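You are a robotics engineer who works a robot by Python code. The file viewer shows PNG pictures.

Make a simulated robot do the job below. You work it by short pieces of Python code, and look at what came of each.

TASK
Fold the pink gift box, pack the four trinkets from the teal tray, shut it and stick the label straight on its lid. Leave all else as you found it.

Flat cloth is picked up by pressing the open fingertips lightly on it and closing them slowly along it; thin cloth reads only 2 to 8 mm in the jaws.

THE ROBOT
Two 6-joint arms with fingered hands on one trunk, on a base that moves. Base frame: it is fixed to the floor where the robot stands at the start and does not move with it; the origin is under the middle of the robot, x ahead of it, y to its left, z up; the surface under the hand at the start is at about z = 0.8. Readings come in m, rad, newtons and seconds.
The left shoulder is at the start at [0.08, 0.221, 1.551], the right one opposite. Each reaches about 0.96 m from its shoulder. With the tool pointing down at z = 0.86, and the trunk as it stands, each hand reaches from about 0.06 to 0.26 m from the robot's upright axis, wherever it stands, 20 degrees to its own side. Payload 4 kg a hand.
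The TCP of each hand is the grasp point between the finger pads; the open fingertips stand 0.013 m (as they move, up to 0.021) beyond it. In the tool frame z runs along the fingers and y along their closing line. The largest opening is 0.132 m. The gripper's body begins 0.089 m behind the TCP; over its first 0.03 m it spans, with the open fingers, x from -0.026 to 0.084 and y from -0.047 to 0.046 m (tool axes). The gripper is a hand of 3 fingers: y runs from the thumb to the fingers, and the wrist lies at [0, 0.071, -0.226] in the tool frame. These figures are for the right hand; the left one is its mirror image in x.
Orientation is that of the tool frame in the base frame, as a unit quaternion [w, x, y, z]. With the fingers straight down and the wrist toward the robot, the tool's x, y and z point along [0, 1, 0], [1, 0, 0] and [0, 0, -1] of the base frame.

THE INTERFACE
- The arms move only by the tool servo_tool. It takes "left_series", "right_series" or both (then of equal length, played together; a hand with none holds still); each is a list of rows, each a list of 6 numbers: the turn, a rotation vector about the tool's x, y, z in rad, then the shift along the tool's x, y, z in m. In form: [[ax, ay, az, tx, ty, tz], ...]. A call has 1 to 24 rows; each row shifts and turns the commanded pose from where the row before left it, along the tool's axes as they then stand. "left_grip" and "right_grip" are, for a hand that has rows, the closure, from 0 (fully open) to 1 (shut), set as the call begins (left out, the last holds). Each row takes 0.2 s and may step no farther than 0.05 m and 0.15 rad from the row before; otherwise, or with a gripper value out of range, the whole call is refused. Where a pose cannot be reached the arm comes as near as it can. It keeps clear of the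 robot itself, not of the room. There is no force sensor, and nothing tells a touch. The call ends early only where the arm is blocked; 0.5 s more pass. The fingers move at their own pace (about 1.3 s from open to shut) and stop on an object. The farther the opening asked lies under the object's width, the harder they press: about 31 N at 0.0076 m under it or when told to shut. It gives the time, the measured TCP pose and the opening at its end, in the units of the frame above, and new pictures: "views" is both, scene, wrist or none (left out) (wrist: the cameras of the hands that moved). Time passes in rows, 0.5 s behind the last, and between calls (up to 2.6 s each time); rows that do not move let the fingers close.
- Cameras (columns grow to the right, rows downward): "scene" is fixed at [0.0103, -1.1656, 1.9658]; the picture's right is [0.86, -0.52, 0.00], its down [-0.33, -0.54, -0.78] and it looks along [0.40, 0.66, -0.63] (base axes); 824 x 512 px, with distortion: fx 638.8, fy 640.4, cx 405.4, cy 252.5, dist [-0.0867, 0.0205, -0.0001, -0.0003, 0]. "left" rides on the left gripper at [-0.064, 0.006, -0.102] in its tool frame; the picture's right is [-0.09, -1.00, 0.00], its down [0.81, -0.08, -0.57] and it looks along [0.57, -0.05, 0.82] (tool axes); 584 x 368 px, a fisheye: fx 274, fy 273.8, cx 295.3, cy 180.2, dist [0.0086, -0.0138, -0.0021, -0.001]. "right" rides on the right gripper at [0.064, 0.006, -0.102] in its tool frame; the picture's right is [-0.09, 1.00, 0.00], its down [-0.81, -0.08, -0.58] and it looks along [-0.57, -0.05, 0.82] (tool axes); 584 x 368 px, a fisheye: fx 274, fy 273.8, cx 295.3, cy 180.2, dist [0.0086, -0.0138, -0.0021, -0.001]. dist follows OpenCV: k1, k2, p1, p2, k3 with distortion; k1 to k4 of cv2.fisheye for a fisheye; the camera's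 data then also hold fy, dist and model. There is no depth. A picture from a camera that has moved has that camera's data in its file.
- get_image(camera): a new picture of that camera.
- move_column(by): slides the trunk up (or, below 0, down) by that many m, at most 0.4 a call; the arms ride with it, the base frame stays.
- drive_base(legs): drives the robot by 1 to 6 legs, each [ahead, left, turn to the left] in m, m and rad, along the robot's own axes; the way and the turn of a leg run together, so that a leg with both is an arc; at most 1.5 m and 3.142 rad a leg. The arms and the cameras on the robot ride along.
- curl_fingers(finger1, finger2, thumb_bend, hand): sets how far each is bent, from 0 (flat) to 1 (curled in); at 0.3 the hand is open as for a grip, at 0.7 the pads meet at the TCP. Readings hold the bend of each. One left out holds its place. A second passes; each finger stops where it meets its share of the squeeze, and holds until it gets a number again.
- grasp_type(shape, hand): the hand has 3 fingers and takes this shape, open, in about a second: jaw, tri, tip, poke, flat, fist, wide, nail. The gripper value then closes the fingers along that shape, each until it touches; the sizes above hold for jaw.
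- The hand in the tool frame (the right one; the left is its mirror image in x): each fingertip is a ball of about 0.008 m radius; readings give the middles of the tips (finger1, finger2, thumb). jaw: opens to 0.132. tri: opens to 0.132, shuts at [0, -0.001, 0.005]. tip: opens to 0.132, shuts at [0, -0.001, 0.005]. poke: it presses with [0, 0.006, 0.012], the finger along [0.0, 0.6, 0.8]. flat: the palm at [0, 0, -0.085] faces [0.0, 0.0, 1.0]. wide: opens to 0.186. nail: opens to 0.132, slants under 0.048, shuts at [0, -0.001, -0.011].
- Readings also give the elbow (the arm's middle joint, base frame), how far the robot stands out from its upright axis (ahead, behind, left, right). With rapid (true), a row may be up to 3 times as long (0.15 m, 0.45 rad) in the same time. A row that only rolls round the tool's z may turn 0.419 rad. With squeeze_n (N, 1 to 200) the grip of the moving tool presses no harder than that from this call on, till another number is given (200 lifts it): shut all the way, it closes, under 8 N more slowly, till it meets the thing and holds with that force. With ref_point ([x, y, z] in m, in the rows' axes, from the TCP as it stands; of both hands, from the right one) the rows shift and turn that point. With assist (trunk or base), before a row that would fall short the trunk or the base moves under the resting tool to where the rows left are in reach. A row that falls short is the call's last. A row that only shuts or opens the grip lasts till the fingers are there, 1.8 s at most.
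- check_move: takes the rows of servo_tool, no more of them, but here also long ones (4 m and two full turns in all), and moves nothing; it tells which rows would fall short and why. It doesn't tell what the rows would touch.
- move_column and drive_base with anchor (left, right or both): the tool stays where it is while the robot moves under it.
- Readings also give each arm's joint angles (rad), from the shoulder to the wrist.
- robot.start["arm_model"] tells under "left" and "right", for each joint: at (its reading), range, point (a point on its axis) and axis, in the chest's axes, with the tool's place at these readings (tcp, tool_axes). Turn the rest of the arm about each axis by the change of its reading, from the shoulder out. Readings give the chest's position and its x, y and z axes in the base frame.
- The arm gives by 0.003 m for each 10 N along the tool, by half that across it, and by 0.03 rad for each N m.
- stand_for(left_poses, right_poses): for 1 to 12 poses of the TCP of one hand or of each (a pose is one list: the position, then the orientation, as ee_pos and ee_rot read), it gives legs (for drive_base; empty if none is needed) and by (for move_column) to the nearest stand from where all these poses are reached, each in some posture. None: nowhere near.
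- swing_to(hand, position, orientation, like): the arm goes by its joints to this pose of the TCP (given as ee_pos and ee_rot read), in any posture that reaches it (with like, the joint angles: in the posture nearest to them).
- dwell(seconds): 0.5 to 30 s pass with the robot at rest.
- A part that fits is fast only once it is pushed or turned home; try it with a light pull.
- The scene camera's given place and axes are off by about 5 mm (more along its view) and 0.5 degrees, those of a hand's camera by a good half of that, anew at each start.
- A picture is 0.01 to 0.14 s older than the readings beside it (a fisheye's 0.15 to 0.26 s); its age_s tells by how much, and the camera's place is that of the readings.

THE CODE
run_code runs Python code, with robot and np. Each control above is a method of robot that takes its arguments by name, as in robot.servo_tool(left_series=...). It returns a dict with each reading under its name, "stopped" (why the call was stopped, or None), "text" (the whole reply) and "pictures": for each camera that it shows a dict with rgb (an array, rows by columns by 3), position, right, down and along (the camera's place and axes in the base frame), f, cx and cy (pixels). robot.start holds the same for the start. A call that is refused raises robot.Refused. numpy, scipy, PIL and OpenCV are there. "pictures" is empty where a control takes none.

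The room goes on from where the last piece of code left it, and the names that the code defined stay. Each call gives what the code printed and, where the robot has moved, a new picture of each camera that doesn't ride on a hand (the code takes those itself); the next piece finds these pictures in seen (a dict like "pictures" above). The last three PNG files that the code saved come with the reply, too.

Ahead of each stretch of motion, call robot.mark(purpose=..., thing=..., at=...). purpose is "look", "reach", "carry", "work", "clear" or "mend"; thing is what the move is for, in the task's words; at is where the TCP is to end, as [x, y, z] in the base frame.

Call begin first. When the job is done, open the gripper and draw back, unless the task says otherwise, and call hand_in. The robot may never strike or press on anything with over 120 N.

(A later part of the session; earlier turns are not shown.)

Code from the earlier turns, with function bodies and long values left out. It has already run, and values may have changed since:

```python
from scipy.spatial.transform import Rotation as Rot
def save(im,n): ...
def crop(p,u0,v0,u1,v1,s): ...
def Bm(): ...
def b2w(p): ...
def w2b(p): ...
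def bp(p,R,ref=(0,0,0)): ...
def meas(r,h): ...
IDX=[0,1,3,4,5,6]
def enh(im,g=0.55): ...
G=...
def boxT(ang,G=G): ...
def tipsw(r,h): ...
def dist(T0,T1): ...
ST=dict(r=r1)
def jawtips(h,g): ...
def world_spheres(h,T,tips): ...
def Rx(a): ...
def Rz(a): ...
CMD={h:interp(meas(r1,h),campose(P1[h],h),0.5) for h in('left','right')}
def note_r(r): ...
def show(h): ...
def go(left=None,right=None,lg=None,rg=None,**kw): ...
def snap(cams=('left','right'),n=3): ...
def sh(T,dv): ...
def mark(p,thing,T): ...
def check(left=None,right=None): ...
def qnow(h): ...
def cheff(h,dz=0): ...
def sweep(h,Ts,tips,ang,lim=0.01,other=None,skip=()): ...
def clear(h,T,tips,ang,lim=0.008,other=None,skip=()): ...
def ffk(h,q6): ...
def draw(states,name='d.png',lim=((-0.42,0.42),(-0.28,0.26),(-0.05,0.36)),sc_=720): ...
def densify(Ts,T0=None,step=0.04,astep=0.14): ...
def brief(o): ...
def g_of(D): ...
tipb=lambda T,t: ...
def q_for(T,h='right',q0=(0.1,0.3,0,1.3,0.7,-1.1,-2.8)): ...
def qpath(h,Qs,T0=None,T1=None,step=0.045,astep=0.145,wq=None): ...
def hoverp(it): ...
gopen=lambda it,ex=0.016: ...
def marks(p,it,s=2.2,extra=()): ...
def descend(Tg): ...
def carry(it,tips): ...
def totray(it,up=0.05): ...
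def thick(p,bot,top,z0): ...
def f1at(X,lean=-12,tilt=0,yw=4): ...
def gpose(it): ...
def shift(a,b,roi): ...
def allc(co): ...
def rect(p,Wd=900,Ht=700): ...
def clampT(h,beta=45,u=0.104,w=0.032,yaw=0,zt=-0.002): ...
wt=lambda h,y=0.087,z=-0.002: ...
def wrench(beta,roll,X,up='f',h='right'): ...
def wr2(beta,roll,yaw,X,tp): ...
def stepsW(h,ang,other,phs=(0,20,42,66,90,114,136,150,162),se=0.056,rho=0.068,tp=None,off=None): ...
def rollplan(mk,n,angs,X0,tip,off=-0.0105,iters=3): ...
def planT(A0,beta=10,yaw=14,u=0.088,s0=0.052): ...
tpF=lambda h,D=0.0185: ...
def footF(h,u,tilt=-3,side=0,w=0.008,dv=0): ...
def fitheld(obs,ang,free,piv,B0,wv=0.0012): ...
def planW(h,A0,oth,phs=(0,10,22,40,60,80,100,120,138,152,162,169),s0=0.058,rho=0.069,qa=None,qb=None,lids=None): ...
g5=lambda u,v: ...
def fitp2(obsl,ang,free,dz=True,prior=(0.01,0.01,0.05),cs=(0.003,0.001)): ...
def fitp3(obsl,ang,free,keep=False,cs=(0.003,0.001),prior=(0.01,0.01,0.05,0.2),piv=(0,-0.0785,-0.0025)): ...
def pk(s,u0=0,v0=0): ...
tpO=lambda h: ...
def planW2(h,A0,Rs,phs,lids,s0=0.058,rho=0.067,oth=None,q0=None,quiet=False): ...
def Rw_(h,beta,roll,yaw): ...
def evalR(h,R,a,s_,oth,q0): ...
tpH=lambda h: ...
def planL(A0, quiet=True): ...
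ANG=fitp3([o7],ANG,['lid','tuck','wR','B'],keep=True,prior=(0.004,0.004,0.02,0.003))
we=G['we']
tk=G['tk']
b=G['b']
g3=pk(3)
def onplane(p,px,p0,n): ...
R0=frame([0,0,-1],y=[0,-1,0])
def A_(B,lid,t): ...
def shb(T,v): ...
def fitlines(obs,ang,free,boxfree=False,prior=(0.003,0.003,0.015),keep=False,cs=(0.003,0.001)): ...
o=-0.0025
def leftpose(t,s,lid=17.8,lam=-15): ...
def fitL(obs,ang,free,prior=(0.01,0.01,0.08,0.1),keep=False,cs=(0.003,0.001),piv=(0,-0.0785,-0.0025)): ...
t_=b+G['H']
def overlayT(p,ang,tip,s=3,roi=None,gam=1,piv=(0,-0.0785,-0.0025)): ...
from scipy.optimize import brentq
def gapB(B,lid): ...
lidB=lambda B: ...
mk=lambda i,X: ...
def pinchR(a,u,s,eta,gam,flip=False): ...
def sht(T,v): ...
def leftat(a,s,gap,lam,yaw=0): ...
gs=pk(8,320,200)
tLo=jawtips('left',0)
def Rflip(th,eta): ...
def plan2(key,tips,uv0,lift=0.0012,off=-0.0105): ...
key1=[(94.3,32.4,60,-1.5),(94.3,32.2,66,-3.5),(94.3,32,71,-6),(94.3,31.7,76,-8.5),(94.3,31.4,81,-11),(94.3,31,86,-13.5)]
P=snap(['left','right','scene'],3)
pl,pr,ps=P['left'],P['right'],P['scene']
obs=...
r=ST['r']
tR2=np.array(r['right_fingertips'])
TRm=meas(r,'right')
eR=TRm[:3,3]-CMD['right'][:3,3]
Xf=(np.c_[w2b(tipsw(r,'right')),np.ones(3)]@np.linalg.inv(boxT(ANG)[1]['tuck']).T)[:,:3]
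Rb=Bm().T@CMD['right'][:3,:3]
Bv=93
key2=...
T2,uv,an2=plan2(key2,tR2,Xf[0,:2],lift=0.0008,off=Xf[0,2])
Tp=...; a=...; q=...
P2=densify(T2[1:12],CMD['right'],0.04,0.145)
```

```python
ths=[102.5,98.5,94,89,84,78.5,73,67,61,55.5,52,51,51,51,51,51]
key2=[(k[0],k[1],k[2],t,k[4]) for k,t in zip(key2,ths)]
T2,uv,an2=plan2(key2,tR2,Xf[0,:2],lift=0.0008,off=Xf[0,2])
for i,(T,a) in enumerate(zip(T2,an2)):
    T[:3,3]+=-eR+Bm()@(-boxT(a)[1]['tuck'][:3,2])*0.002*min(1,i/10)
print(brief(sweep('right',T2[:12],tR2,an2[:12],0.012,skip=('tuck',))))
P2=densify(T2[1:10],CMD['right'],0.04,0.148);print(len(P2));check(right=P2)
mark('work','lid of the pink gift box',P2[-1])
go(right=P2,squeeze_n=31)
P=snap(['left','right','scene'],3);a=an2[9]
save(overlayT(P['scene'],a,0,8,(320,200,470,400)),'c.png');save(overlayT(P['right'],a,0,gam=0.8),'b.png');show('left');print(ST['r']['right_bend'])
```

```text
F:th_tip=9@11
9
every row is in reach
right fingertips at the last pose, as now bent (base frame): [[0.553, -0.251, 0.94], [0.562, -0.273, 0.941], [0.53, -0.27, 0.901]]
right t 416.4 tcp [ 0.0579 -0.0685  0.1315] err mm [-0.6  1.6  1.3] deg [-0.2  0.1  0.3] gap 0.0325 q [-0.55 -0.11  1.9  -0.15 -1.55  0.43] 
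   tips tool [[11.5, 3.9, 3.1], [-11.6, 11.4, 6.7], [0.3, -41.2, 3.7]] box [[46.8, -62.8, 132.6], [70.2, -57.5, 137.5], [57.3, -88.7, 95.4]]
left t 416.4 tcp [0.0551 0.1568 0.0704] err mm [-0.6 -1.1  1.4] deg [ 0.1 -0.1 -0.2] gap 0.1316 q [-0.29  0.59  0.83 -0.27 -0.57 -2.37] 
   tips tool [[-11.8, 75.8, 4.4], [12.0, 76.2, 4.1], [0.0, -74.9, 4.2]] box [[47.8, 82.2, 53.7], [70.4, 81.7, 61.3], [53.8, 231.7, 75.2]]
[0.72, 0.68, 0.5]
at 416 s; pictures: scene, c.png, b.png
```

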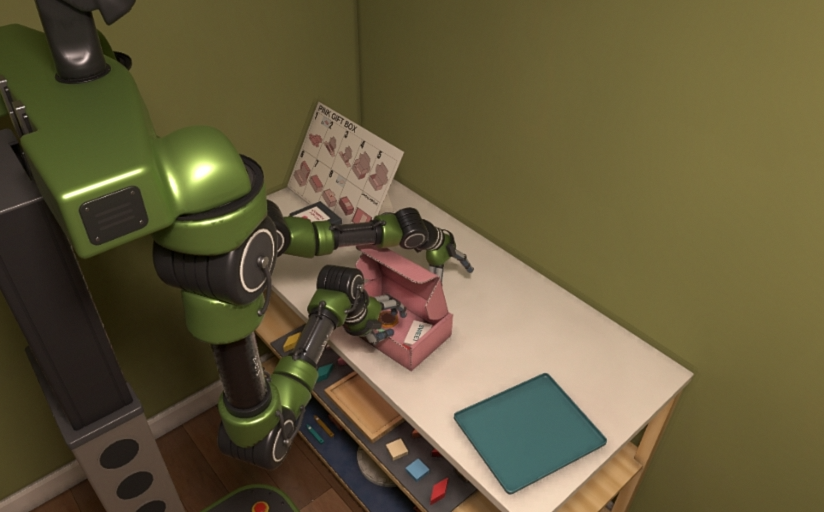

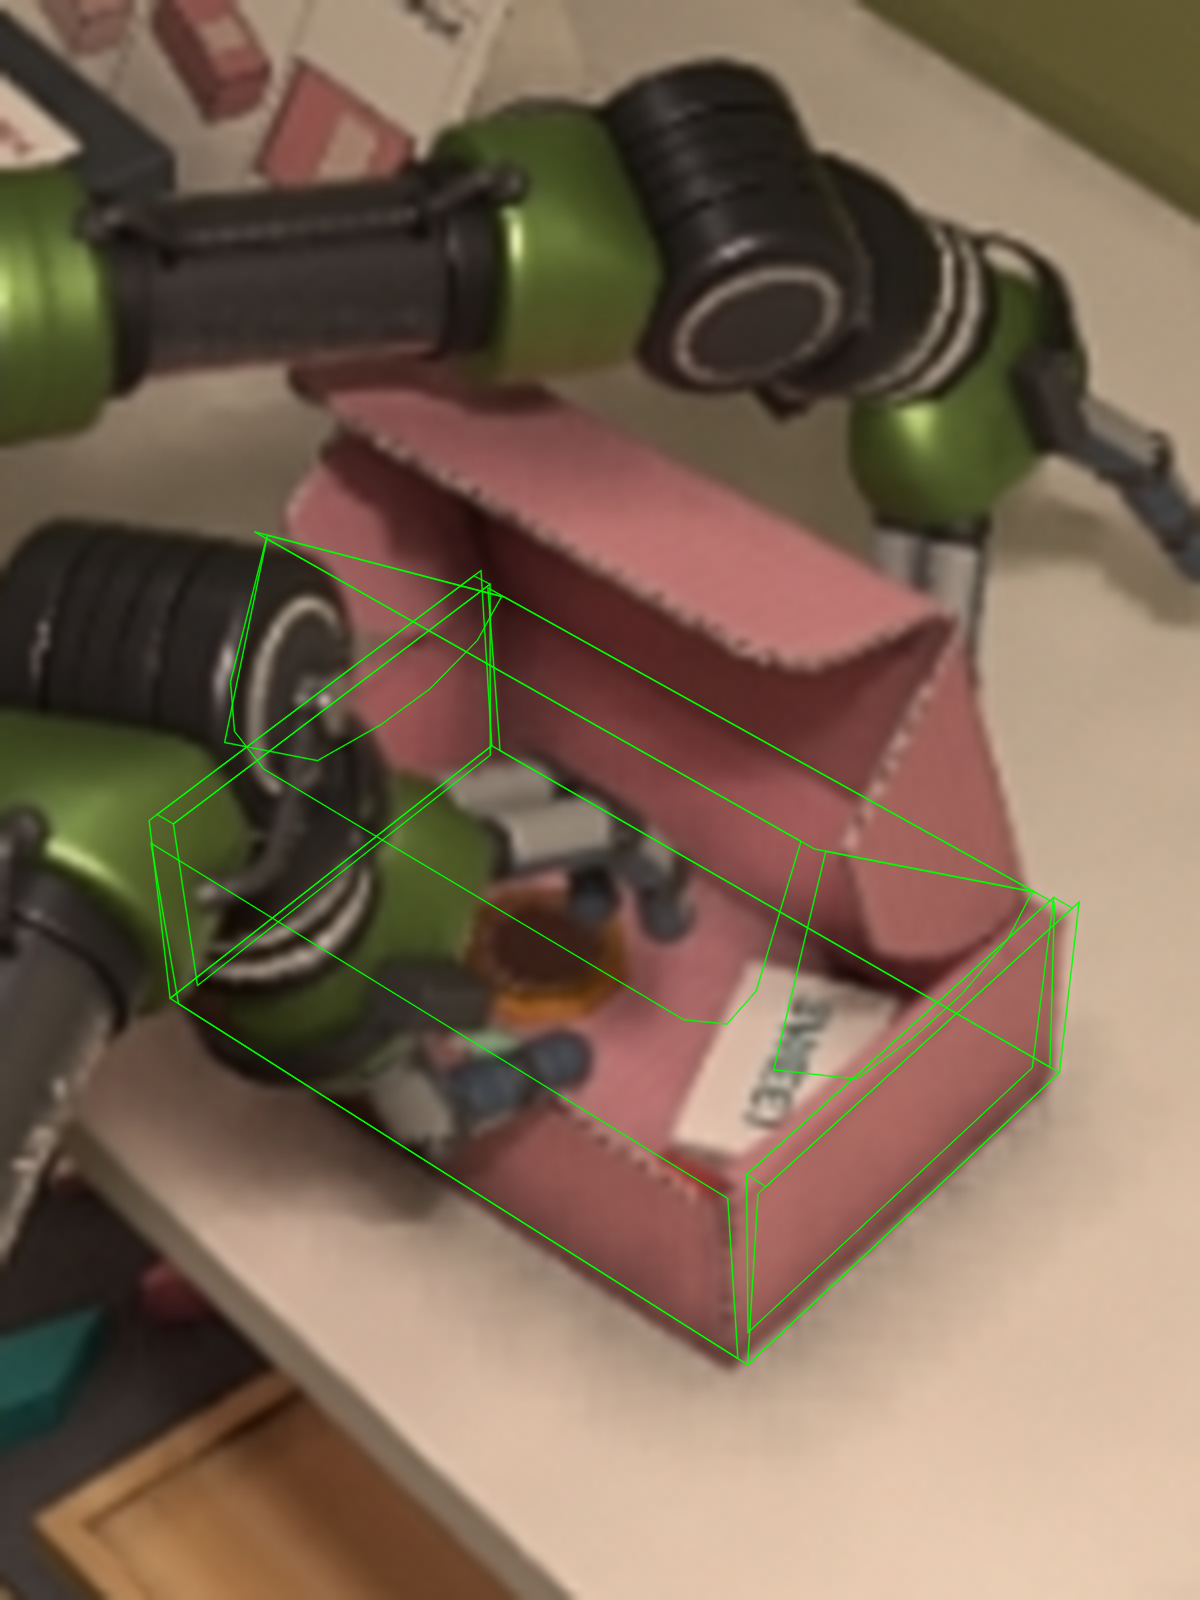

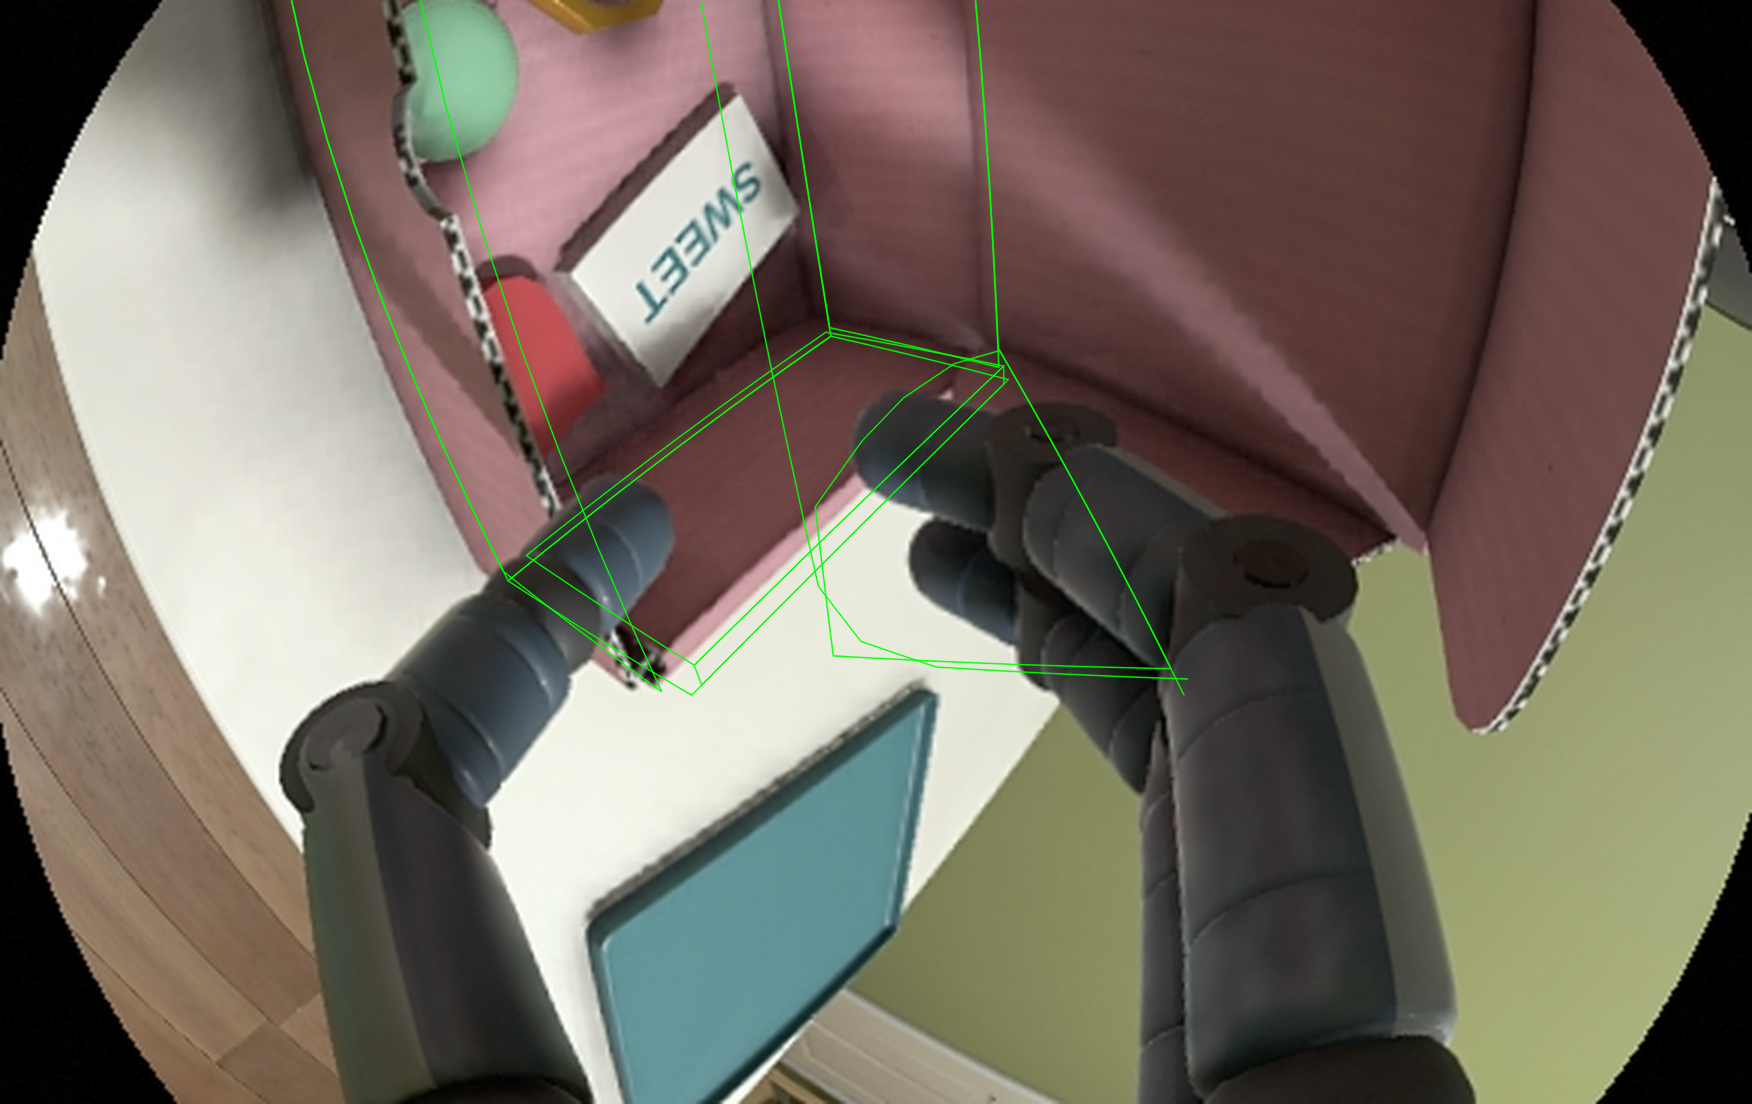

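```python
pl,pr,ps=P['left'],P['right'],P['scene']
obs=[(pr,'tuck',(-.1,tk,-.001),(.1,tk,-.001),g3(1714,220)),(pr,'tuck',(-.1,tk,-.001),(.1,tk,-.001),g3(1590,590)),(pr,'lid',(-.1,.3),(.1,.3),g3(1535,20)),(pr,'lid',(-.1,.3),(.1,.3),g3(1470,400)),(pr,'base',(.1125,b,0),None,g3(814,315)),(pr,'lid',(-.1,.1515),(.1,.1515),g3(970,100)),(pr,'base',(-.1,b),(.1,b),g3(768,30)),(pr,'F',(G['ae'],-t_,-.001),None,g3(632,684)),(pr,'F',(-.1,-t_,-.001),(.1,-t_,-.001),g3(468,280)),(pr,'lid',(.107,.3,-.001),None,g3(1425,552)),(pr,'base',(-.1,-b-.002,-.0025),(.1,-b-.002,-.0025),g3(330,230)),
(ps,'base',(.1205,-b-.001,-.0025),None,gs(737,1372)),(ps,'base',(.1205,b+.001,-.0025),None,gs(1052,1085)),(ps,'lid',(.107,.30,o),None,gs(955,618)),(ps,'wR',(we,.2695,-.001),None,gs(848,842)),(ps,'wL',(-we,.2695,-.001),None,gs(287,515)),(ps,'tuck',(-.1,tk,-.001),(.1,tk,-.001),gs(500,508)),(ps,'tuck',(-.1,tk,-.001),(.1,tk,-.001),gs(720,632))]
a=fitL(obs,A_(90,13,55),['B','lid','tuck','F','wR','wL'],keep=True,prior=(0.004,0.004,0.02,0.003),piv=(0,0.0795,-0.0025))
ANG.update(a)
save(overlayT(pr,a,0),'b.png');save(overlayT(ps,a,0,8,(320,200,470,400)),'c.png');save(overlayT(pl,a,0),'a.png')
r=ST['r'];print((np.c_[w2b(tipsw(r,'left')),np.ones(3)]@np.linalg.inv(boxT(a)[1]['B']).T)[:,:3].round(4), w2b(np.array(r['left_elbow'])))
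```

```text
O [ 0.5941 -0.184   0.8059] moved [-4.  -1.8  0. ] th 17.38 tip 0.0 {'B': 93.2, 'lid': 14.2, 'tuck': 59.0, 'F': 85.8, 'wR': 85.2, 'wL': 92.8} res [ 1.1 -0.9  0.2  0.2  1.3  0.2  1.1  0.5  0.4  1.6 -0.6  0.2  1.   1.8  0.5  0.6 -0.4 -0.4]
left tuck [[0.0506, -0.0925, 0.1444], [0.0732, -0.0905, 0.137], [0.0543, -0.2328, 0.0882]]
left lid [[0.0506, -0.1714, -0.0049], [0.0732, -0.164, -0.007], [0.0543, -0.1956, -0.1541]]
right wR [[0.0395, 0.2472, 0.0642], [0.0346, 0.2503, 0.0403], [0.0759, 0.2194, 0.0564]]
[[ 0.0506  0.1305 -0.0103]
 [ 0.0732  0.1382 -0.0106]
 [ 0.0543  0.1437 -0.1609]] [-0.1572 -0.2412  0.3659]
at 416 s; pictures: b.png, c.png, a.png
```

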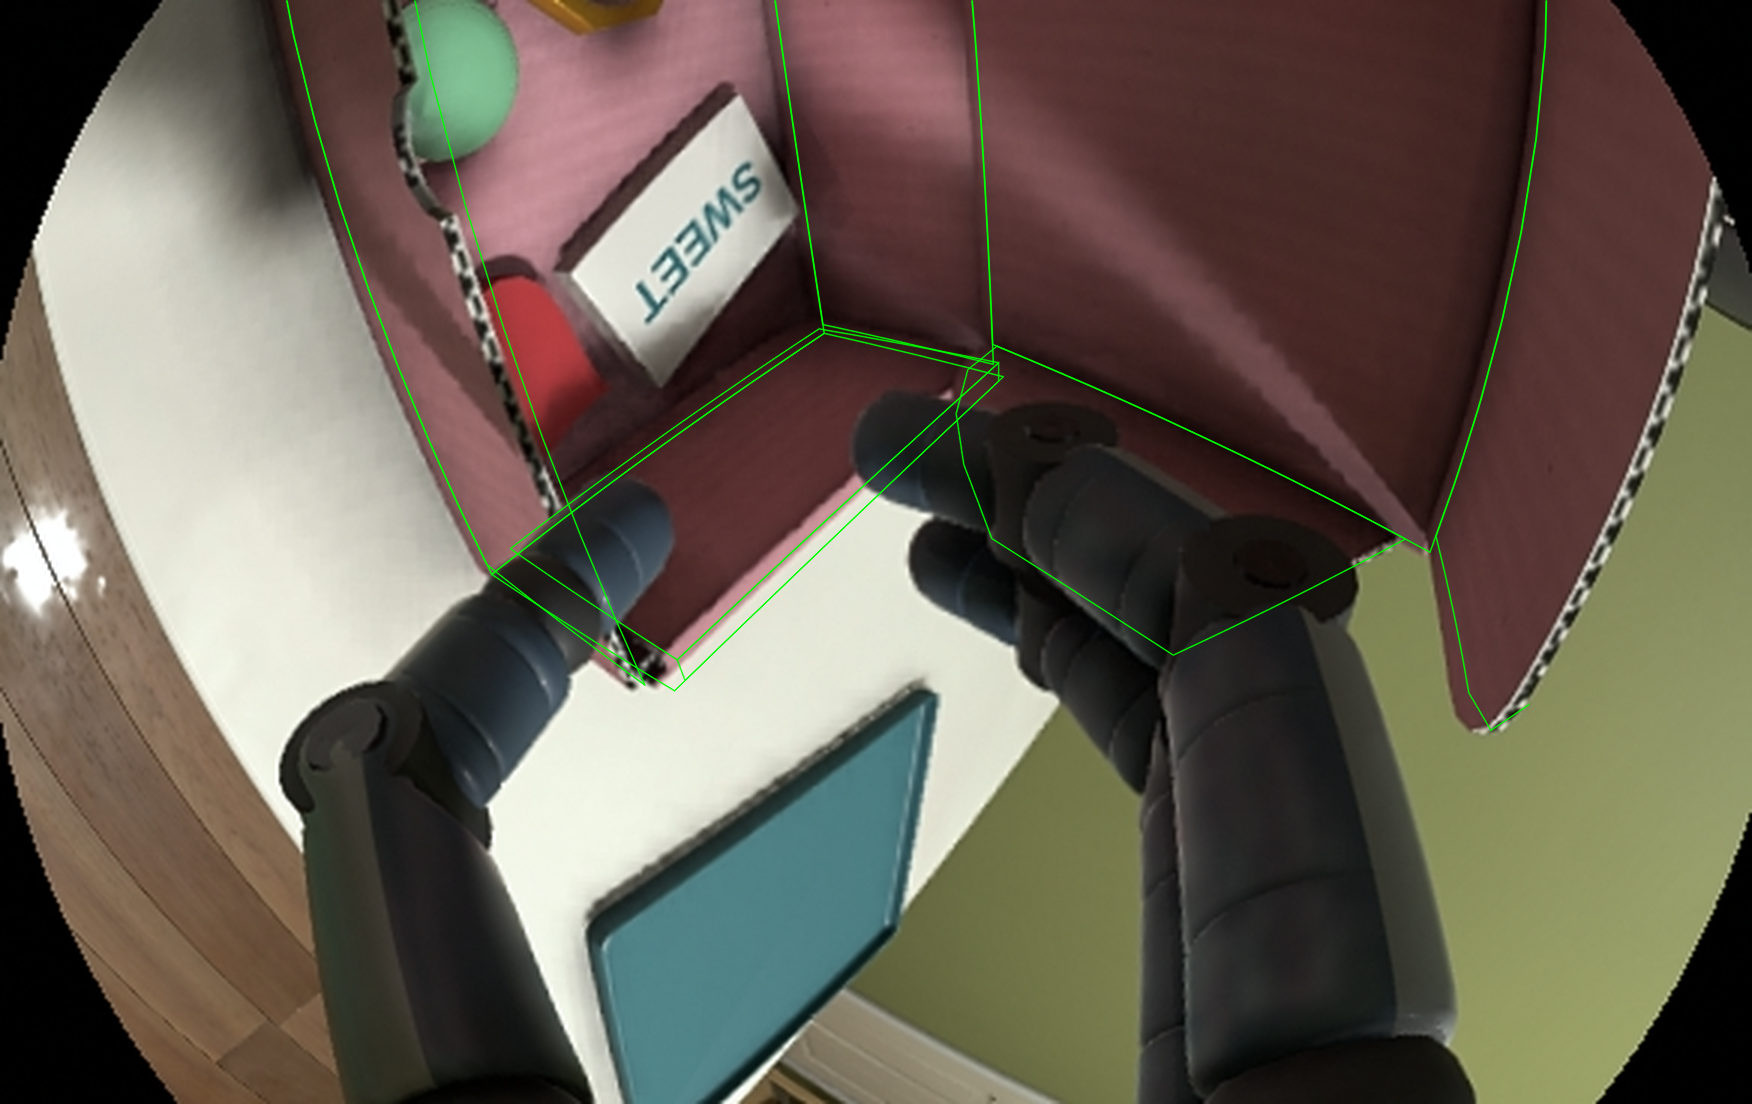

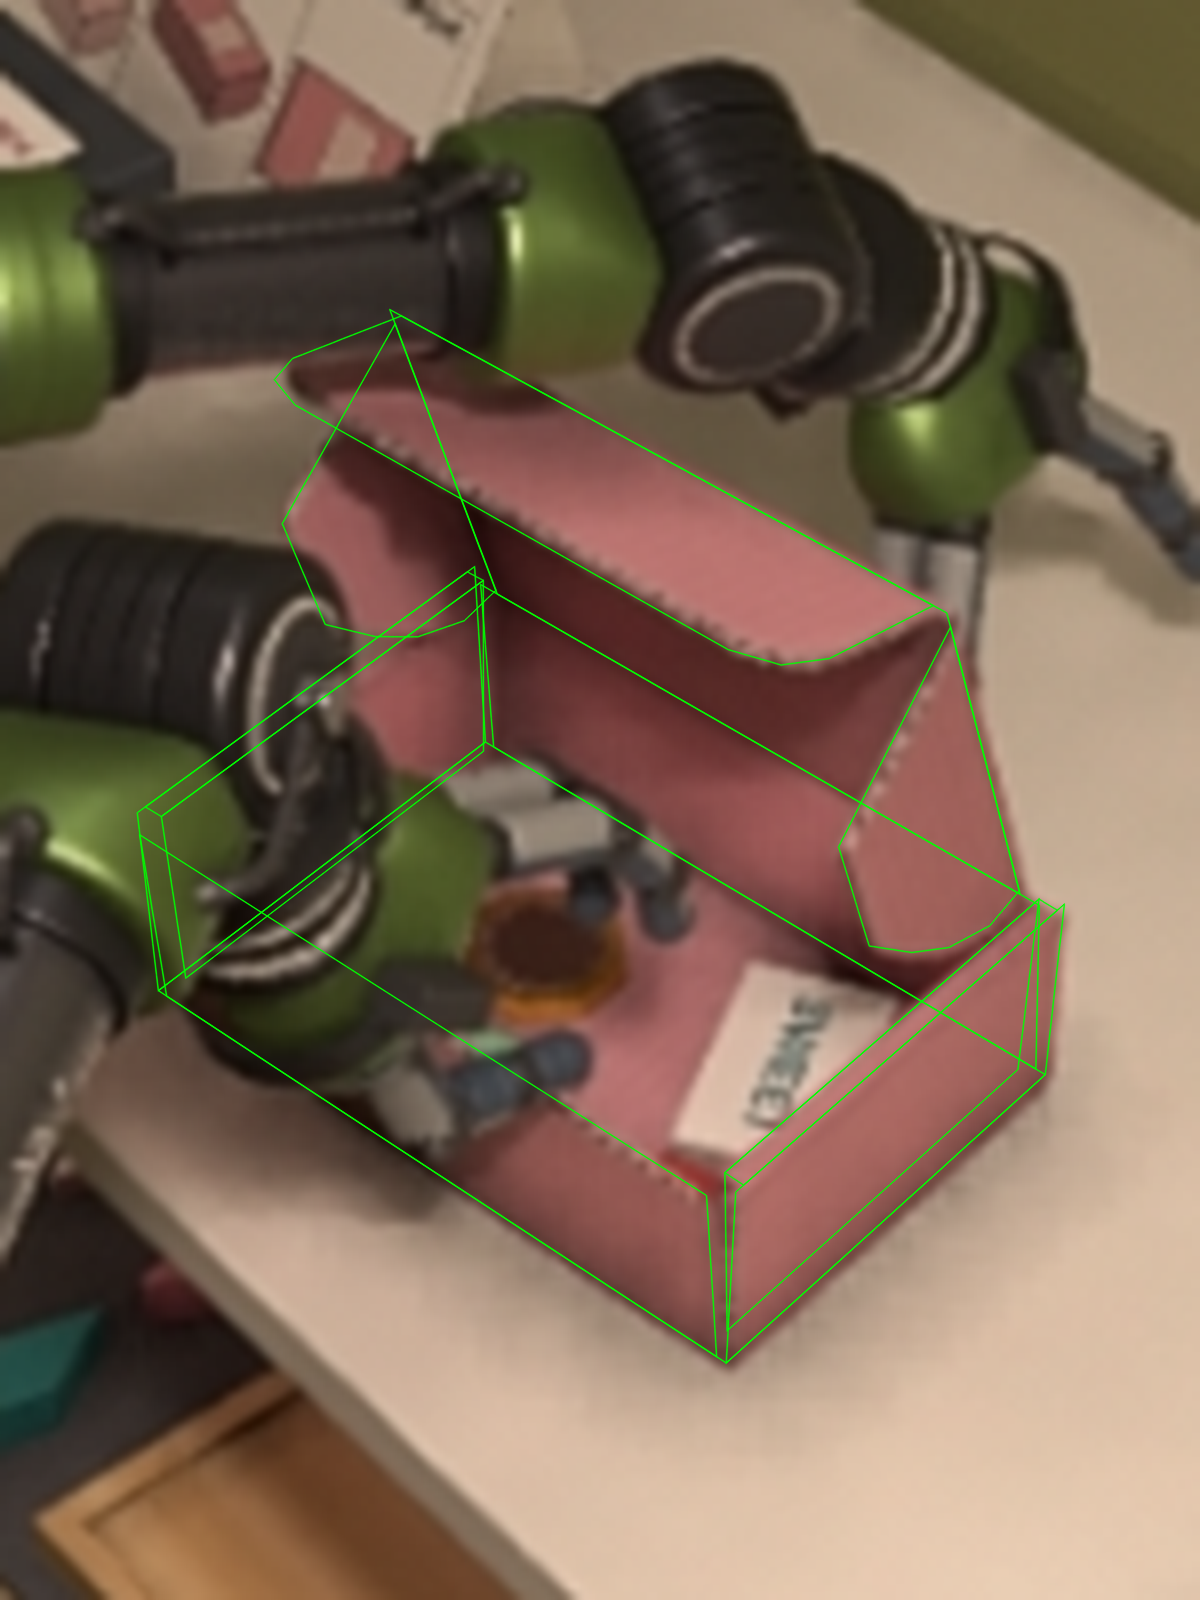

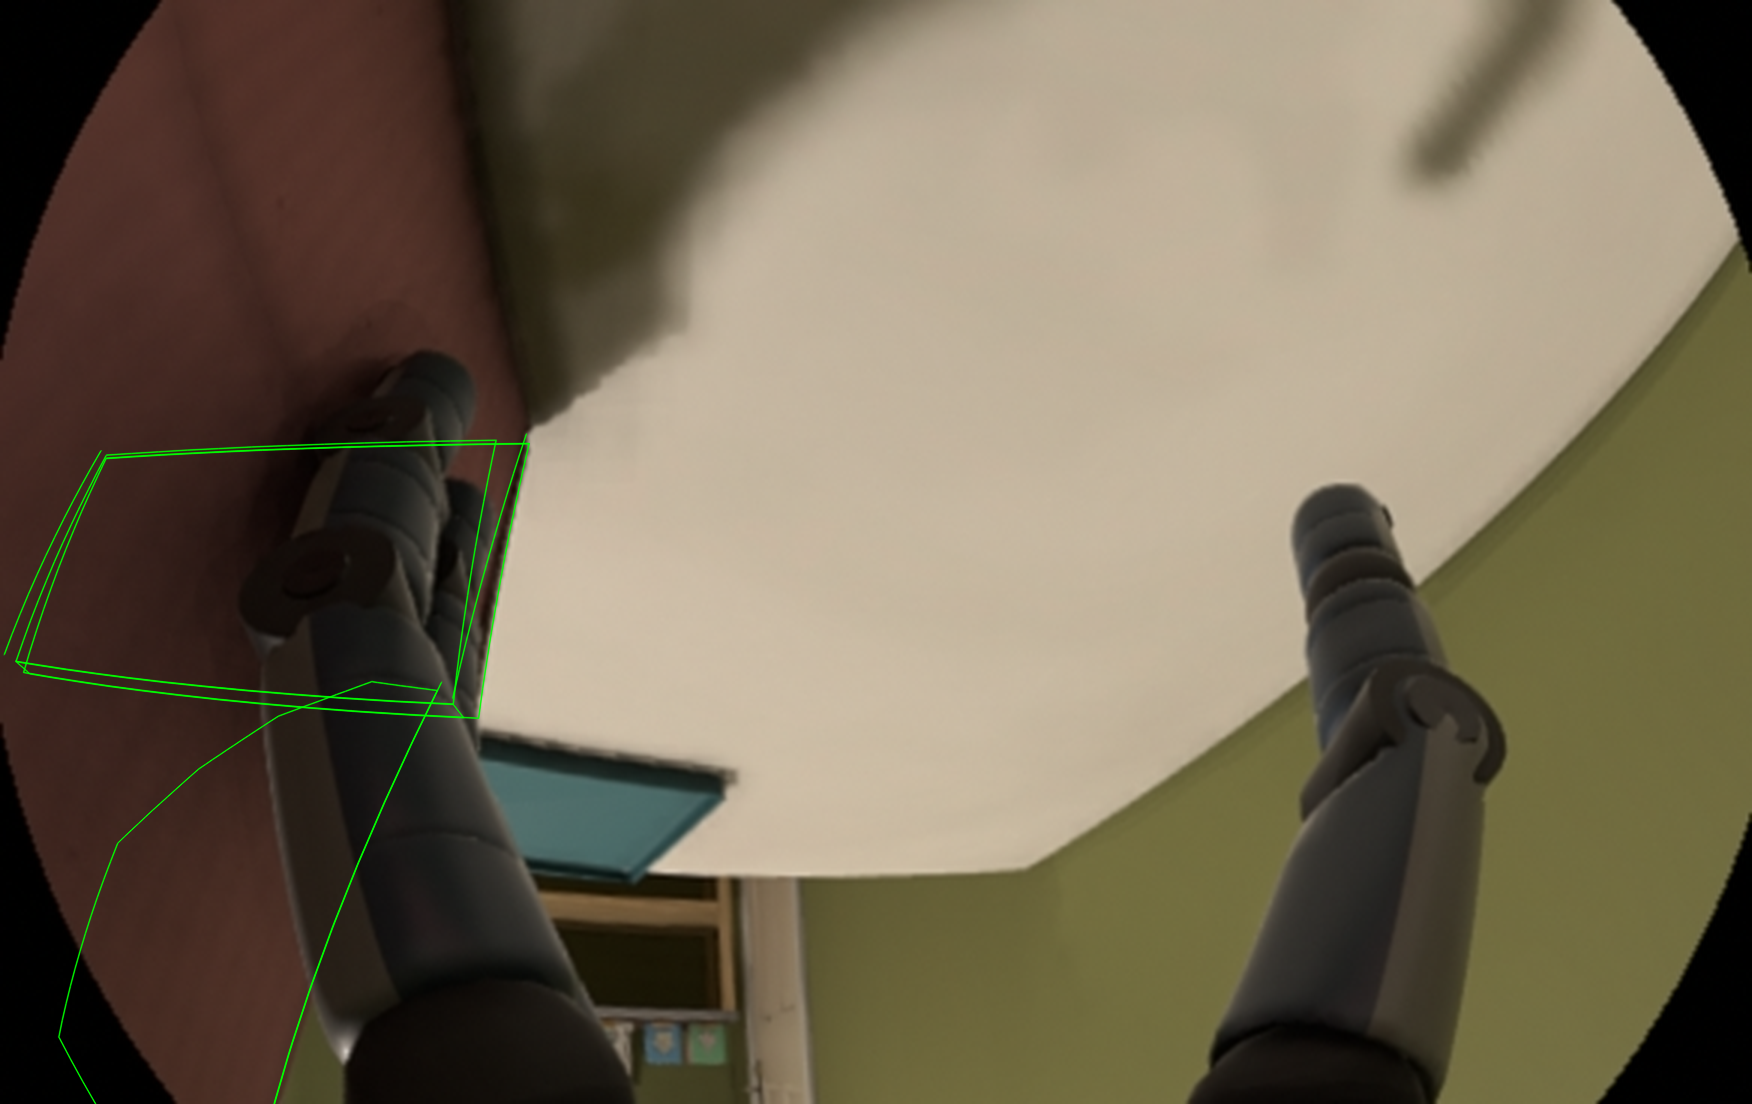

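```python
r=ST['r'];TLm=meas(r,'left');tLm=np.array(r['left_fingertips']);qR=np.array(qnow('right'))[IDX]
wrL=TLm[:3,:3]@[0,0.071,-0.226]+TLm[:3,3];elL=np.array(r['left_elbow']);FA=np.linspace(wrL,elL,16)
def armgap(T,tp):
    nm,c,rad=world_spheres('right',T,tp);dd=np.linalg.norm(c[:,None]-FA[None],axis=2).min(1)-rad-0.04;i=dd.argmin();return '%s=%d'%(nm[i],dd[i]*1000)
DC=0.072;gC=g_of(DC);tC=jawtips('right',gC);fC=tC[:2].mean(0);Bv=93.2;uC=0.066
def cornerplan(key,s0,tips,lam0=None):
    """key: (B,lid,tuck,gap); lam solved so that the thumb is gap over the lid"""
    fm_=tips[:2].mean(0);angs=[A_(*k[:3]) for k in key];lams={}
    def mk(i,X):
        Mi=np.linalg.inv(boxT(angs[i])[1]['lid']);ph=key[i][0]-90+key[i][1]
        f=lambda l:(Mi@np.r_[X+Rx(l)@R0@(tips[2]-fm_),1])[2]+0.0105+key[i][3]
        lams[i]=brentq(f,ph-90,ph-1) if f(ph-90)*f(ph-1)<0 else ph-1
        return bp(X,Rx(lams[i])@R0,fm_)
    Ts,uv=rollplan(mk,'tuck',angs,(uC,0.3+s0),fm_);return Ts,uv,angs,lams
key3=[(Bv,14.2,59,0.024),(Bv,19,60,0.020),(Bv,24,62,0.015),(Bv,29,64,0.009),(Bv,34,67,0.004),(Bv,38,72,0.001),(Bv,41,79,0),(Bv,43.5,86,0),(Bv,46,93,0),(Bv,48.5,99,0),(Bv,51.5,103.5,0),(Bv,55,105.5,0),(Bv,59,106,0),(Bv,63,106,0),(Bv,66.5,106,0),(Bv,68.5,106,0)]
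T3,uv,an3,lams=cornerplan(key3,0.046,tC);q=[-0.7,0.3,1.7,-0.5,-1.5,-2.3]
for i,(k,T,a,u_) in enumerate(zip(key3,T3,an3,uv)):
    q,e=q_for(T,'right',q);tip=(boxT(a)[1]['tuck']@np.r_[0,tk,-.0025,1])[:3];th=np.linalg.inv(boxT(a)[1]['lid'])@np.r_[tipb(T,tC[2]),1]
    m=clear('right',T,tC,a,0.03,other=('left',TLm,tLm));m={kk:v for kk,v in m.items() if kk.split(':')[0] in('hand','F')}
    print(k[1:3],'lam %.0f s %.3f s2 %.3f'%(lams[i],u_[1]-.3,.3-th[1]),'f',tipb(T,fC).round(3),'tip',tip[1:].round(3),q.round(2),brief(m),armgap(T,tC))
draw([(an3[i],[('left',TLm,tLm),('right',T3[i],tC)]) for i in(0,5,14)],lim=((-0.15,0.25),(-0.3,0.3),(-0.03,0.5)),sc_=900)
```

```text
(14.2, 59) lam -1 s 0.046 s2 -0.011 f [ 0.066 -0.013  0.237] tip [-0.037  0.234] [-0.39  0.41  1.7  -0.13 -1.45 -2.96] hand:th_1=7@None knob=24
(19, 60) lam -6 s 0.045 s2 0.002 f [ 0.066 -0.026  0.228] tip [-0.05   0.223] [-0.38  0.42  1.66 -0.11 -1.5  -2.96] hand:knob=3@None knob=15
(24, 62) lam -9 s 0.043 s2 0.012 f [ 0.066 -0.038  0.217] tip [-0.063  0.21 ] [-0.38  0.41  1.65 -0.11 -1.52 -2.96] hand:knob=-2@None knob=8
(29, 64) lam -12 s 0.042 s2 0.022 f [ 0.066 -0.049  0.206] tip [-0.074  0.195] [-0.38  0.4   1.63 -0.1  -1.54 -2.95] hand:knob=-5@None knob=3
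(34, 67) lam -12 s 0.041 s2 0.028 f [ 0.066 -0.059  0.193] tip [-0.083  0.178] [-0.39  0.36  1.64 -0.1  -1.52 -2.95] hand:knob=-2@None knob=3
(38, 72) lam -10 s 0.040 s2 0.033 f [ 0.066 -0.065  0.18 ] tip [-0.088  0.161] [-0.39  0.31  1.67 -0.11 -1.47 -2.94] hand:palm=4@None knob=7
(41, 79) lam -6 s 0.039 s2 0.037 f [ 0.066 -0.069  0.168] tip [-0.089  0.145] [-0.4   0.26  1.71 -0.13 -1.4  -2.93] hand:palm=9@None knob=14
(43.5, 86) lam -3 s 0.038 s2 0.041 f [ 0.066 -0.07   0.158] tip [-0.087  0.132] [-0.41  0.21  1.75 -0.15 -1.32 -2.92] hand:palm=15@None knob=20
(46, 93) lam 0 s 0.037 s2 0.045 f [ 0.066 -0.07   0.148] tip [-0.083  0.119] [-0.42  0.17  1.76 -0.16 -1.25 -2.9 ] hand:palm=19@None knob=25
(48.5, 99) lam 3 s 0.036 s2 0.049 f [ 0.066 -0.07   0.14 ] tip [-0.079  0.108] [-0.42  0.14  1.77 -0.18 -1.19 -2.89] hand:palm=24@None knob=31
(51.5, 103.5) lam 5 s 0.036 s2 0.052 f [ 0.066 -0.071  0.131] tip [-0.076  0.098] [-0.43  0.11  1.78 -0.2  -1.13 -2.87] hand:palm=29@None knob=37
(55, 105.5) lam 8 s 0.035 s2 0.054 f [ 0.066 -0.073  0.121] tip [-0.075  0.088] [-0.44  0.07  1.8  -0.23 -1.05 -2.85] clear knob=46
(59, 106) lam 12 s 0.035 s2 0.054 f [ 0.066 -0.076  0.111] tip [-0.075  0.077] [-0.45  0.02  1.81 -0.27 -0.95 -2.81] F:f1_tip=30@None palm=57
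(63, 106) lam 16 s 0.035 s2 0.054 f [ 0.066 -0.078  0.101] tip [-0.074  0.067] [-0.46 -0.03  1.81 -0.32 -0.84 -2.76] F:f1_tip=19@None palm=66
(66.5, 106) lam 20 s 0.035 s2 0.054 f [ 0.066 -0.079  0.091] tip [-0.074  0.058] [-0.47 -0.07  1.81 -0.38 -0.75 -2.7 ] F:f1_tip=10@None palm=75
(68.5, 106) lam 22 s 0.035 s2 0.054 f [ 0.066 -0.08   0.086] tip [-0.073  0.053] [-0.48 -0.09  1.8  -0.43 -0.7  -2.66] F:f1_tip=4@None palm=80
at 416 s; pictures: d.png
```

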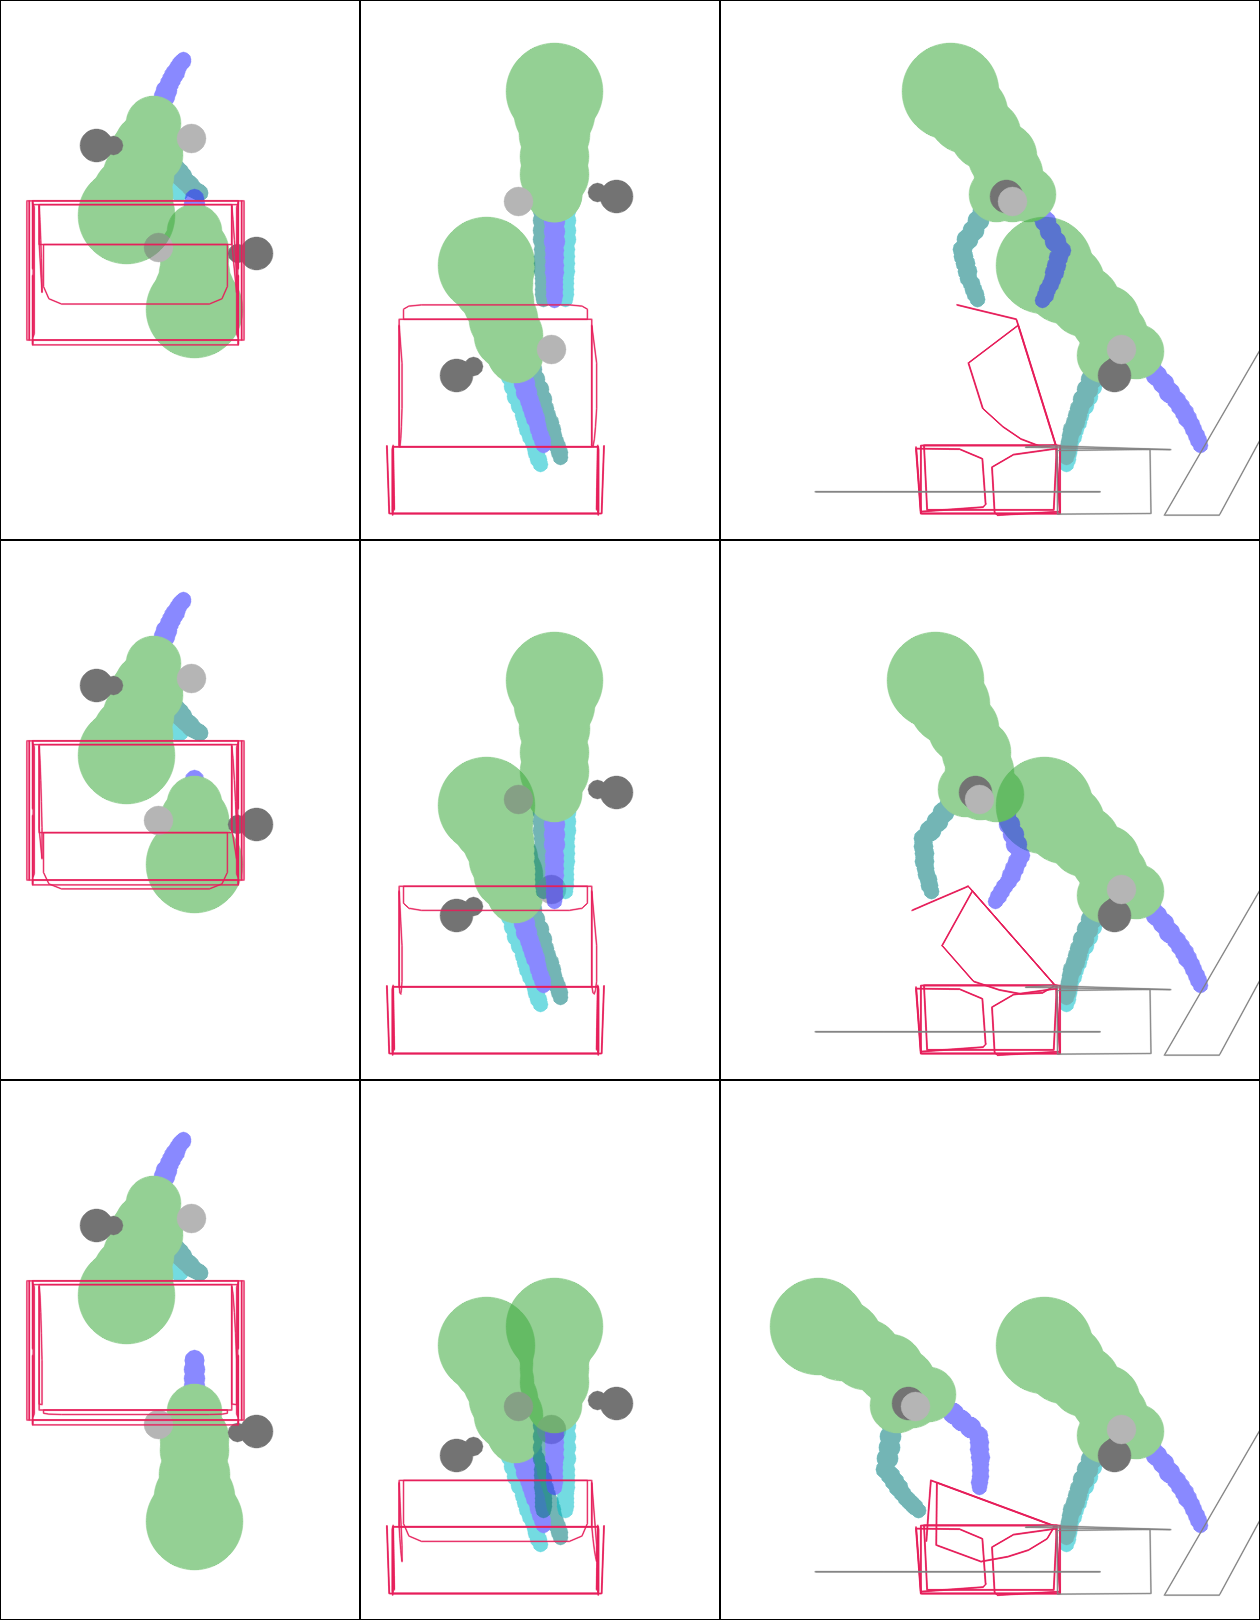

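```python
uC=0.072;R0y=Rz(-5)@R0
def cornerplan(key,s0,tips,lmin=None):
    fm_=tips[:2].mean(0);angs=[A_(*k[:3]) for k in key];lams={}
    def mk(i,X):
        Mi=np.linalg.inv(boxT(angs[i])[1]['lid']);ph=key[i][0]-90+key[i][1]
        f=lambda l:(Mi@np.r_[X+Rx(l)@R0y@(tips[2]-fm_),1])[2]+0.0105+key[i][3]
        l=brentq(f,ph-90,ph-1) if f(ph-90)*f(ph-1)<0 else ph-1
        lams[i]=max(l,lmin[i]) if lmin is not None and i<len(lmin) else l
        return bp(X,Rx(lams[i])@R0y,fm_)
    Ts,uv=rollplan(mk,'tuck',angs,(uC,0.3+s0),fm_);return Ts,uv,angs,lams
key3=[(Bv,14.2,59,0),(Bv,19,60,0),(Bv,24,61.5,0),(Bv,29,63,0),(Bv,34,65,0),(Bv,39,67.5,0),(Bv,43.5,71,0),(Bv,46.5,77,0),(Bv,48.5,84,0),(Bv,50.5,91,0),(Bv,52,98,0),(Bv,53.5,103,0),(Bv,55.5,105.5,0),(Bv,59,106,0),(Bv,63,106,0),(Bv,66.5,106,0),(Bv,68.5,106,0)]
T3,uv,an3,lams=cornerplan(key3,0.046,tC,[8,6,4,2,0.5,-0.5,-1]);q=[-0.7,0.3,1.7,-0.5,-1.5,-2.3];Q3=[]
for i,(k,T,a,u_) in enumerate(zip(key3,T3,an3,uv)):
    q,e=q_for(T,'right',q);Q3.append(q);tip=(boxT(a)[1]['tuck']@np.r_[0,tk,-.0025,1])[:3];th=np.linalg.inv(boxT(a)[1]['lid'])@np.r_[tipb(T,tC[2]),1]
    m=clear('right',T,tC,a,0.03,other=('left',TLm,tLm));m={kk:v for kk,v in m.items() if kk.split(':')[0] in('hand','F')}
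    print(k[1:3],'lam %.0f s %.3f s2 %.3f gap %.3f'%(lams[i],u_[1]-.3,.3-th[1],-th[2]-.0105),'f',tipb(T,fC).round(3),'tip',tip[1:].round(3),q.round(2),brief(m),armgap(T,tC))
Tpre=sh(T3[0],[0,-0.002,0.012]);qpre=q_for(Tpre,'right',Q3[0])[0]
Tup=sh(T3[0],[0.012,-0.06,0.03]);qup=q_for(Tup,'right',qpre)[0]
T1=sh(CMD['right'],[0.012,-0.025,0.04]);q1=q_for(T1,'right',qR)[0];q1[5]-=0.35
qm=(q1+qup)/2;Tm=cheff('right')@ffk('right',qm)[0];Tm[:3,3]=b2w([0.095,-0.125,0.235]);qm=q_for(Tm,'right',qm)[0]
print(qR.round(2),q1.round(2),qm.round(2),qup.round(2),qpre.round(2))
PRr=qpath('right',[qR,q1,qm,qup,qpre],T1=Tpre);q=qR
for i,T in enumerate(PRr):
    q,e=q_for(T,'right',q);print(i,w2b(T[:3,3]).round(3),q.round(2),brief(clear('right',T,tC,ANG,0.03,other=('left',TLm,tLm))),armgap(T,tC))
```

```text
(14.2, 59) lam 8 s 0.046 s2 -0.022 gap 0.026 f [ 0.072 -0.013  0.237] tip [-0.037  0.234] [-0.4   0.31  1.83 -0.23 -1.33 -2.87] hand:th_1=19@None knob=35
(19, 60) lam 6 s 0.045 s2 -0.012 gap 0.025 f [ 0.072 -0.026  0.228] tip [-0.05   0.223] [-0.4   0.29  1.83 -0.22 -1.35 -2.87] hand:th_1=19@None knob=30
(24, 61.5) lam 4 s 0.044 s2 -0.003 gap 0.022 f [ 0.072 -0.038  0.218] tip [-0.063  0.21 ] [-0.4   0.27  1.83 -0.22 -1.37 -2.86] hand:th_0=21@None knob=25
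(29, 63) lam 2 s 0.043 s2 0.007 gap 0.019 f [ 0.072 -0.049  0.206] tip [-0.074  0.196] [-0.4   0.26  1.83 -0.21 -1.38 -2.86] hand:th_0=22@None knob=22
(34, 65) lam 0 s 0.041 s2 0.015 gap 0.015 f [ 0.072 -0.059  0.194] tip [-0.084  0.18 ] [-0.41  0.23  1.82 -0.21 -1.38 -2.86] hand:knob=22@None knob=21
(39, 67.5) lam -0 s 0.040 s2 0.023 gap 0.010 f [ 0.072 -0.068  0.18 ] tip [-0.091  0.164] [-0.41  0.21  1.81 -0.21 -1.36 -2.85] hand:knob=25@None knob=23
(43.5, 71) lam -1 s 0.039 s2 0.030 gap 0.005 f [ 0.072 -0.074  0.167] tip [-0.096  0.147] [-0.41  0.19  1.8  -0.21 -1.34 -2.84] hand:palm=28@None knob=27
(46.5, 77) lam -3 s 0.038 s2 0.037 gap -0.000 f [ 0.072 -0.076  0.156] tip [-0.096  0.131] [-0.41  0.19  1.77 -0.2  -1.34 -2.84] hand:palm=27@None knob=30
(48.5, 84) lam 1 s 0.037 s2 0.041 gap -0.000 f [ 0.072 -0.077  0.147] tip [-0.093  0.119] [-0.41  0.15  1.79 -0.22 -1.26 -2.82] clear knob=35
(50.5, 91) lam 3 s 0.036 s2 0.045 gap 0.000 f [ 0.072 -0.076  0.139] tip [-0.088  0.108] [-0.42  0.12  1.8  -0.24 -1.2  -2.8 ] clear knob=39
(52, 98) lam 5 s 0.035 s2 0.049 gap -0.000 f [ 0.072 -0.074  0.132] tip [-0.082  0.099] [-0.42  0.11  1.79 -0.25 -1.15 -2.79] clear knob=42
(53.5, 103) lam 6 s 0.034 s2 0.052 gap -0.000 f [ 0.072 -0.073  0.127] tip [-0.077  0.093] [-0.42  0.09  1.79 -0.26 -1.12 -2.78] clear knob=45
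(55.5, 105.5) lam 8 s 0.034 s2 0.054 gap -0.000 f [ 0.072 -0.073  0.122] tip [-0.075  0.086] [-0.43  0.07  1.79 -0.27 -1.08 -2.77] clear knob=49
(59, 106) lam 11 s 0.034 s2 0.054 gap -0.000 f [ 0.072 -0.075  0.113] tip [-0.075  0.077] [-0.44  0.03  1.8  -0.31 -0.99 -2.73] clear knob=58
(63, 106) lam 15 s 0.034 s2 0.054 gap 0.000 f [ 0.072 -0.078  0.102] tip [-0.074  0.067] [-0.45 -0.02  1.81 -0.36 -0.89 -2.68] F:f1_tip=20@None knob=69
(66.5, 106) lam 19 s 0.034 s2 0.054 gap -0.000 f [ 0.072 -0.079  0.093] tip [-0.074  0.058] [-0.46 -0.06  1.81 -0.42 -0.8  -2.61] F:f1_tip=11@None knob=79
(68.5, 106) lam 21 s 0.034 s2 0.054 gap 0.000 f [ 0.072 -0.08   0.087] tip [-0.073  0.053] [-0.47 -0.08  1.8  -0.46 -0.75 -2.57] F:f1_tip=5@None palm=85
[-0.55 -0.11  1.9  -0.15 -1.55  0.43] [-0.54 -0.17  2.07 -0.15 -1.67  0.05] [-0.15 -0.14  2.27 -0.02 -1.58 -1.7 ] [-0.4   0.21  2.07 -0.22 -1.47 -2.9 ] [-0.4   0.32  1.85 -0.22 -1.36 -2.87]
0 [ 0.058 -0.083  0.146] [-0.55 -0.14  1.99 -0.15 -1.62  0.28] clear cuff=88
1 [ 0.05  -0.094  0.161] [-0.55 -0.16  2.05 -0.15 -1.66  0.12] clear f1_1=83
2 [ 0.039 -0.095  0.175] [-0.54 -0.17  2.09 -0.15 -1.66 -0.03] clear f1_1=71
3 [ 0.033 -0.094  0.188] [-0.51 -0.17  2.12 -0.14 -1.66 -0.19] tuck:f2_2=28@None f1_1=61
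4 [ 0.033 -0.094  0.201] [-0.47 -0.16  2.15 -0.13 -1.66 -0.37] tuck:f2_tip=25@None f1_1=57
5 [ 0.038 -0.094  0.213] [-0.42 -0.16  2.18 -0.11 -1.65 -0.56] tuck:f2_tip=29@None f1_1=57
6 [ 0.047 -0.095  0.223] [-0.36 -0.16  2.21 -0.09 -1.64 -0.76] clear f2_2=60
7 [ 0.058 -0.098  0.23 ] [-0.3  -0.16  2.23 -0.07 -1.63 -0.95] clear f2_tip=66
8 [ 0.069 -0.103  0.235] [-0.25 -0.15  2.24 -0.05 -1.62 -1.14] clear f2_tip=75
9 [ 0.08  -0.109  0.238] [-0.2  -0.15  2.26 -0.04 -1.6  -1.32] clear f2_tip=85
10 [ 0.088 -0.115  0.238] [-0.17 -0.14  2.27 -0.02 -1.59 -1.48] clear f2_tip=96
11 [ 0.094 -0.122  0.236] [-0.15 -0.14  2.27 -0.02 -1.58 -1.64] clear f2_tip=106
12 [ 0.096 -0.128  0.233] [-0.15 -0.13  2.27 -0.02 -1.57 -1.78] clear f2_2=113
13 [ 0.096 -0.131  0.231] [-0.16 -0.12  2.27 -0.03 -1.57 -1.91] clear f2_2=117
14 [ 0.097 -0.131  0.23 ] [-0.18 -0.1   2.26 -0.04 -1.56 -2.04] clear f2_2=121
15 [ 0.097 -0.129  0.23 ] [-0.2  -0.07  2.25 -0.06 -1.55 -2.16] clear f2_2=124
16 [ 0.098 -0.125  0.231] [-0.23 -0.05  2.24 -0.08 -1.55 -2.28] clear f2_2=126
17 [ 0.099 -0.118  0.234] [-0.26 -0.02  2.22 -0.11 -1.54 -2.4 ] clear knob=125
18 [ 0.099 -0.109  0.238] [-0.29  0.02  2.2  -0.13 -1.53 -2.51] clear knob=114
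19 [ 0.098 -0.097  0.245] [-0.32  0.06  2.18 -0.16 -1.52 -2.63] tuck:th_2=28@None knob=102
20 [ 0.096 -0.082  0.254] [-0.35  0.1   2.16 -0.18 -1.51 -2.74] tuck:th_tip=20@None knob=90
21 [ 0.092 -0.06   0.267] [-0.39  0.16  2.12 -0.21 -1.49 -2.86] tuck:th_tip=30@None knob=78
22 [ 0.083 -0.02   0.278] [-0.4   0.25  2.02 -0.22 -1.44 -2.9 ] clear th_2=55
23 [0.075 0.019 0.259] [-0.4   0.32  1.85 -0.22 -1.36 -2.87] tuck:f1_tip=13@None hand:th_2=20@None th_2=39
at 416 s; pictures: none, as the robot has not moved
```

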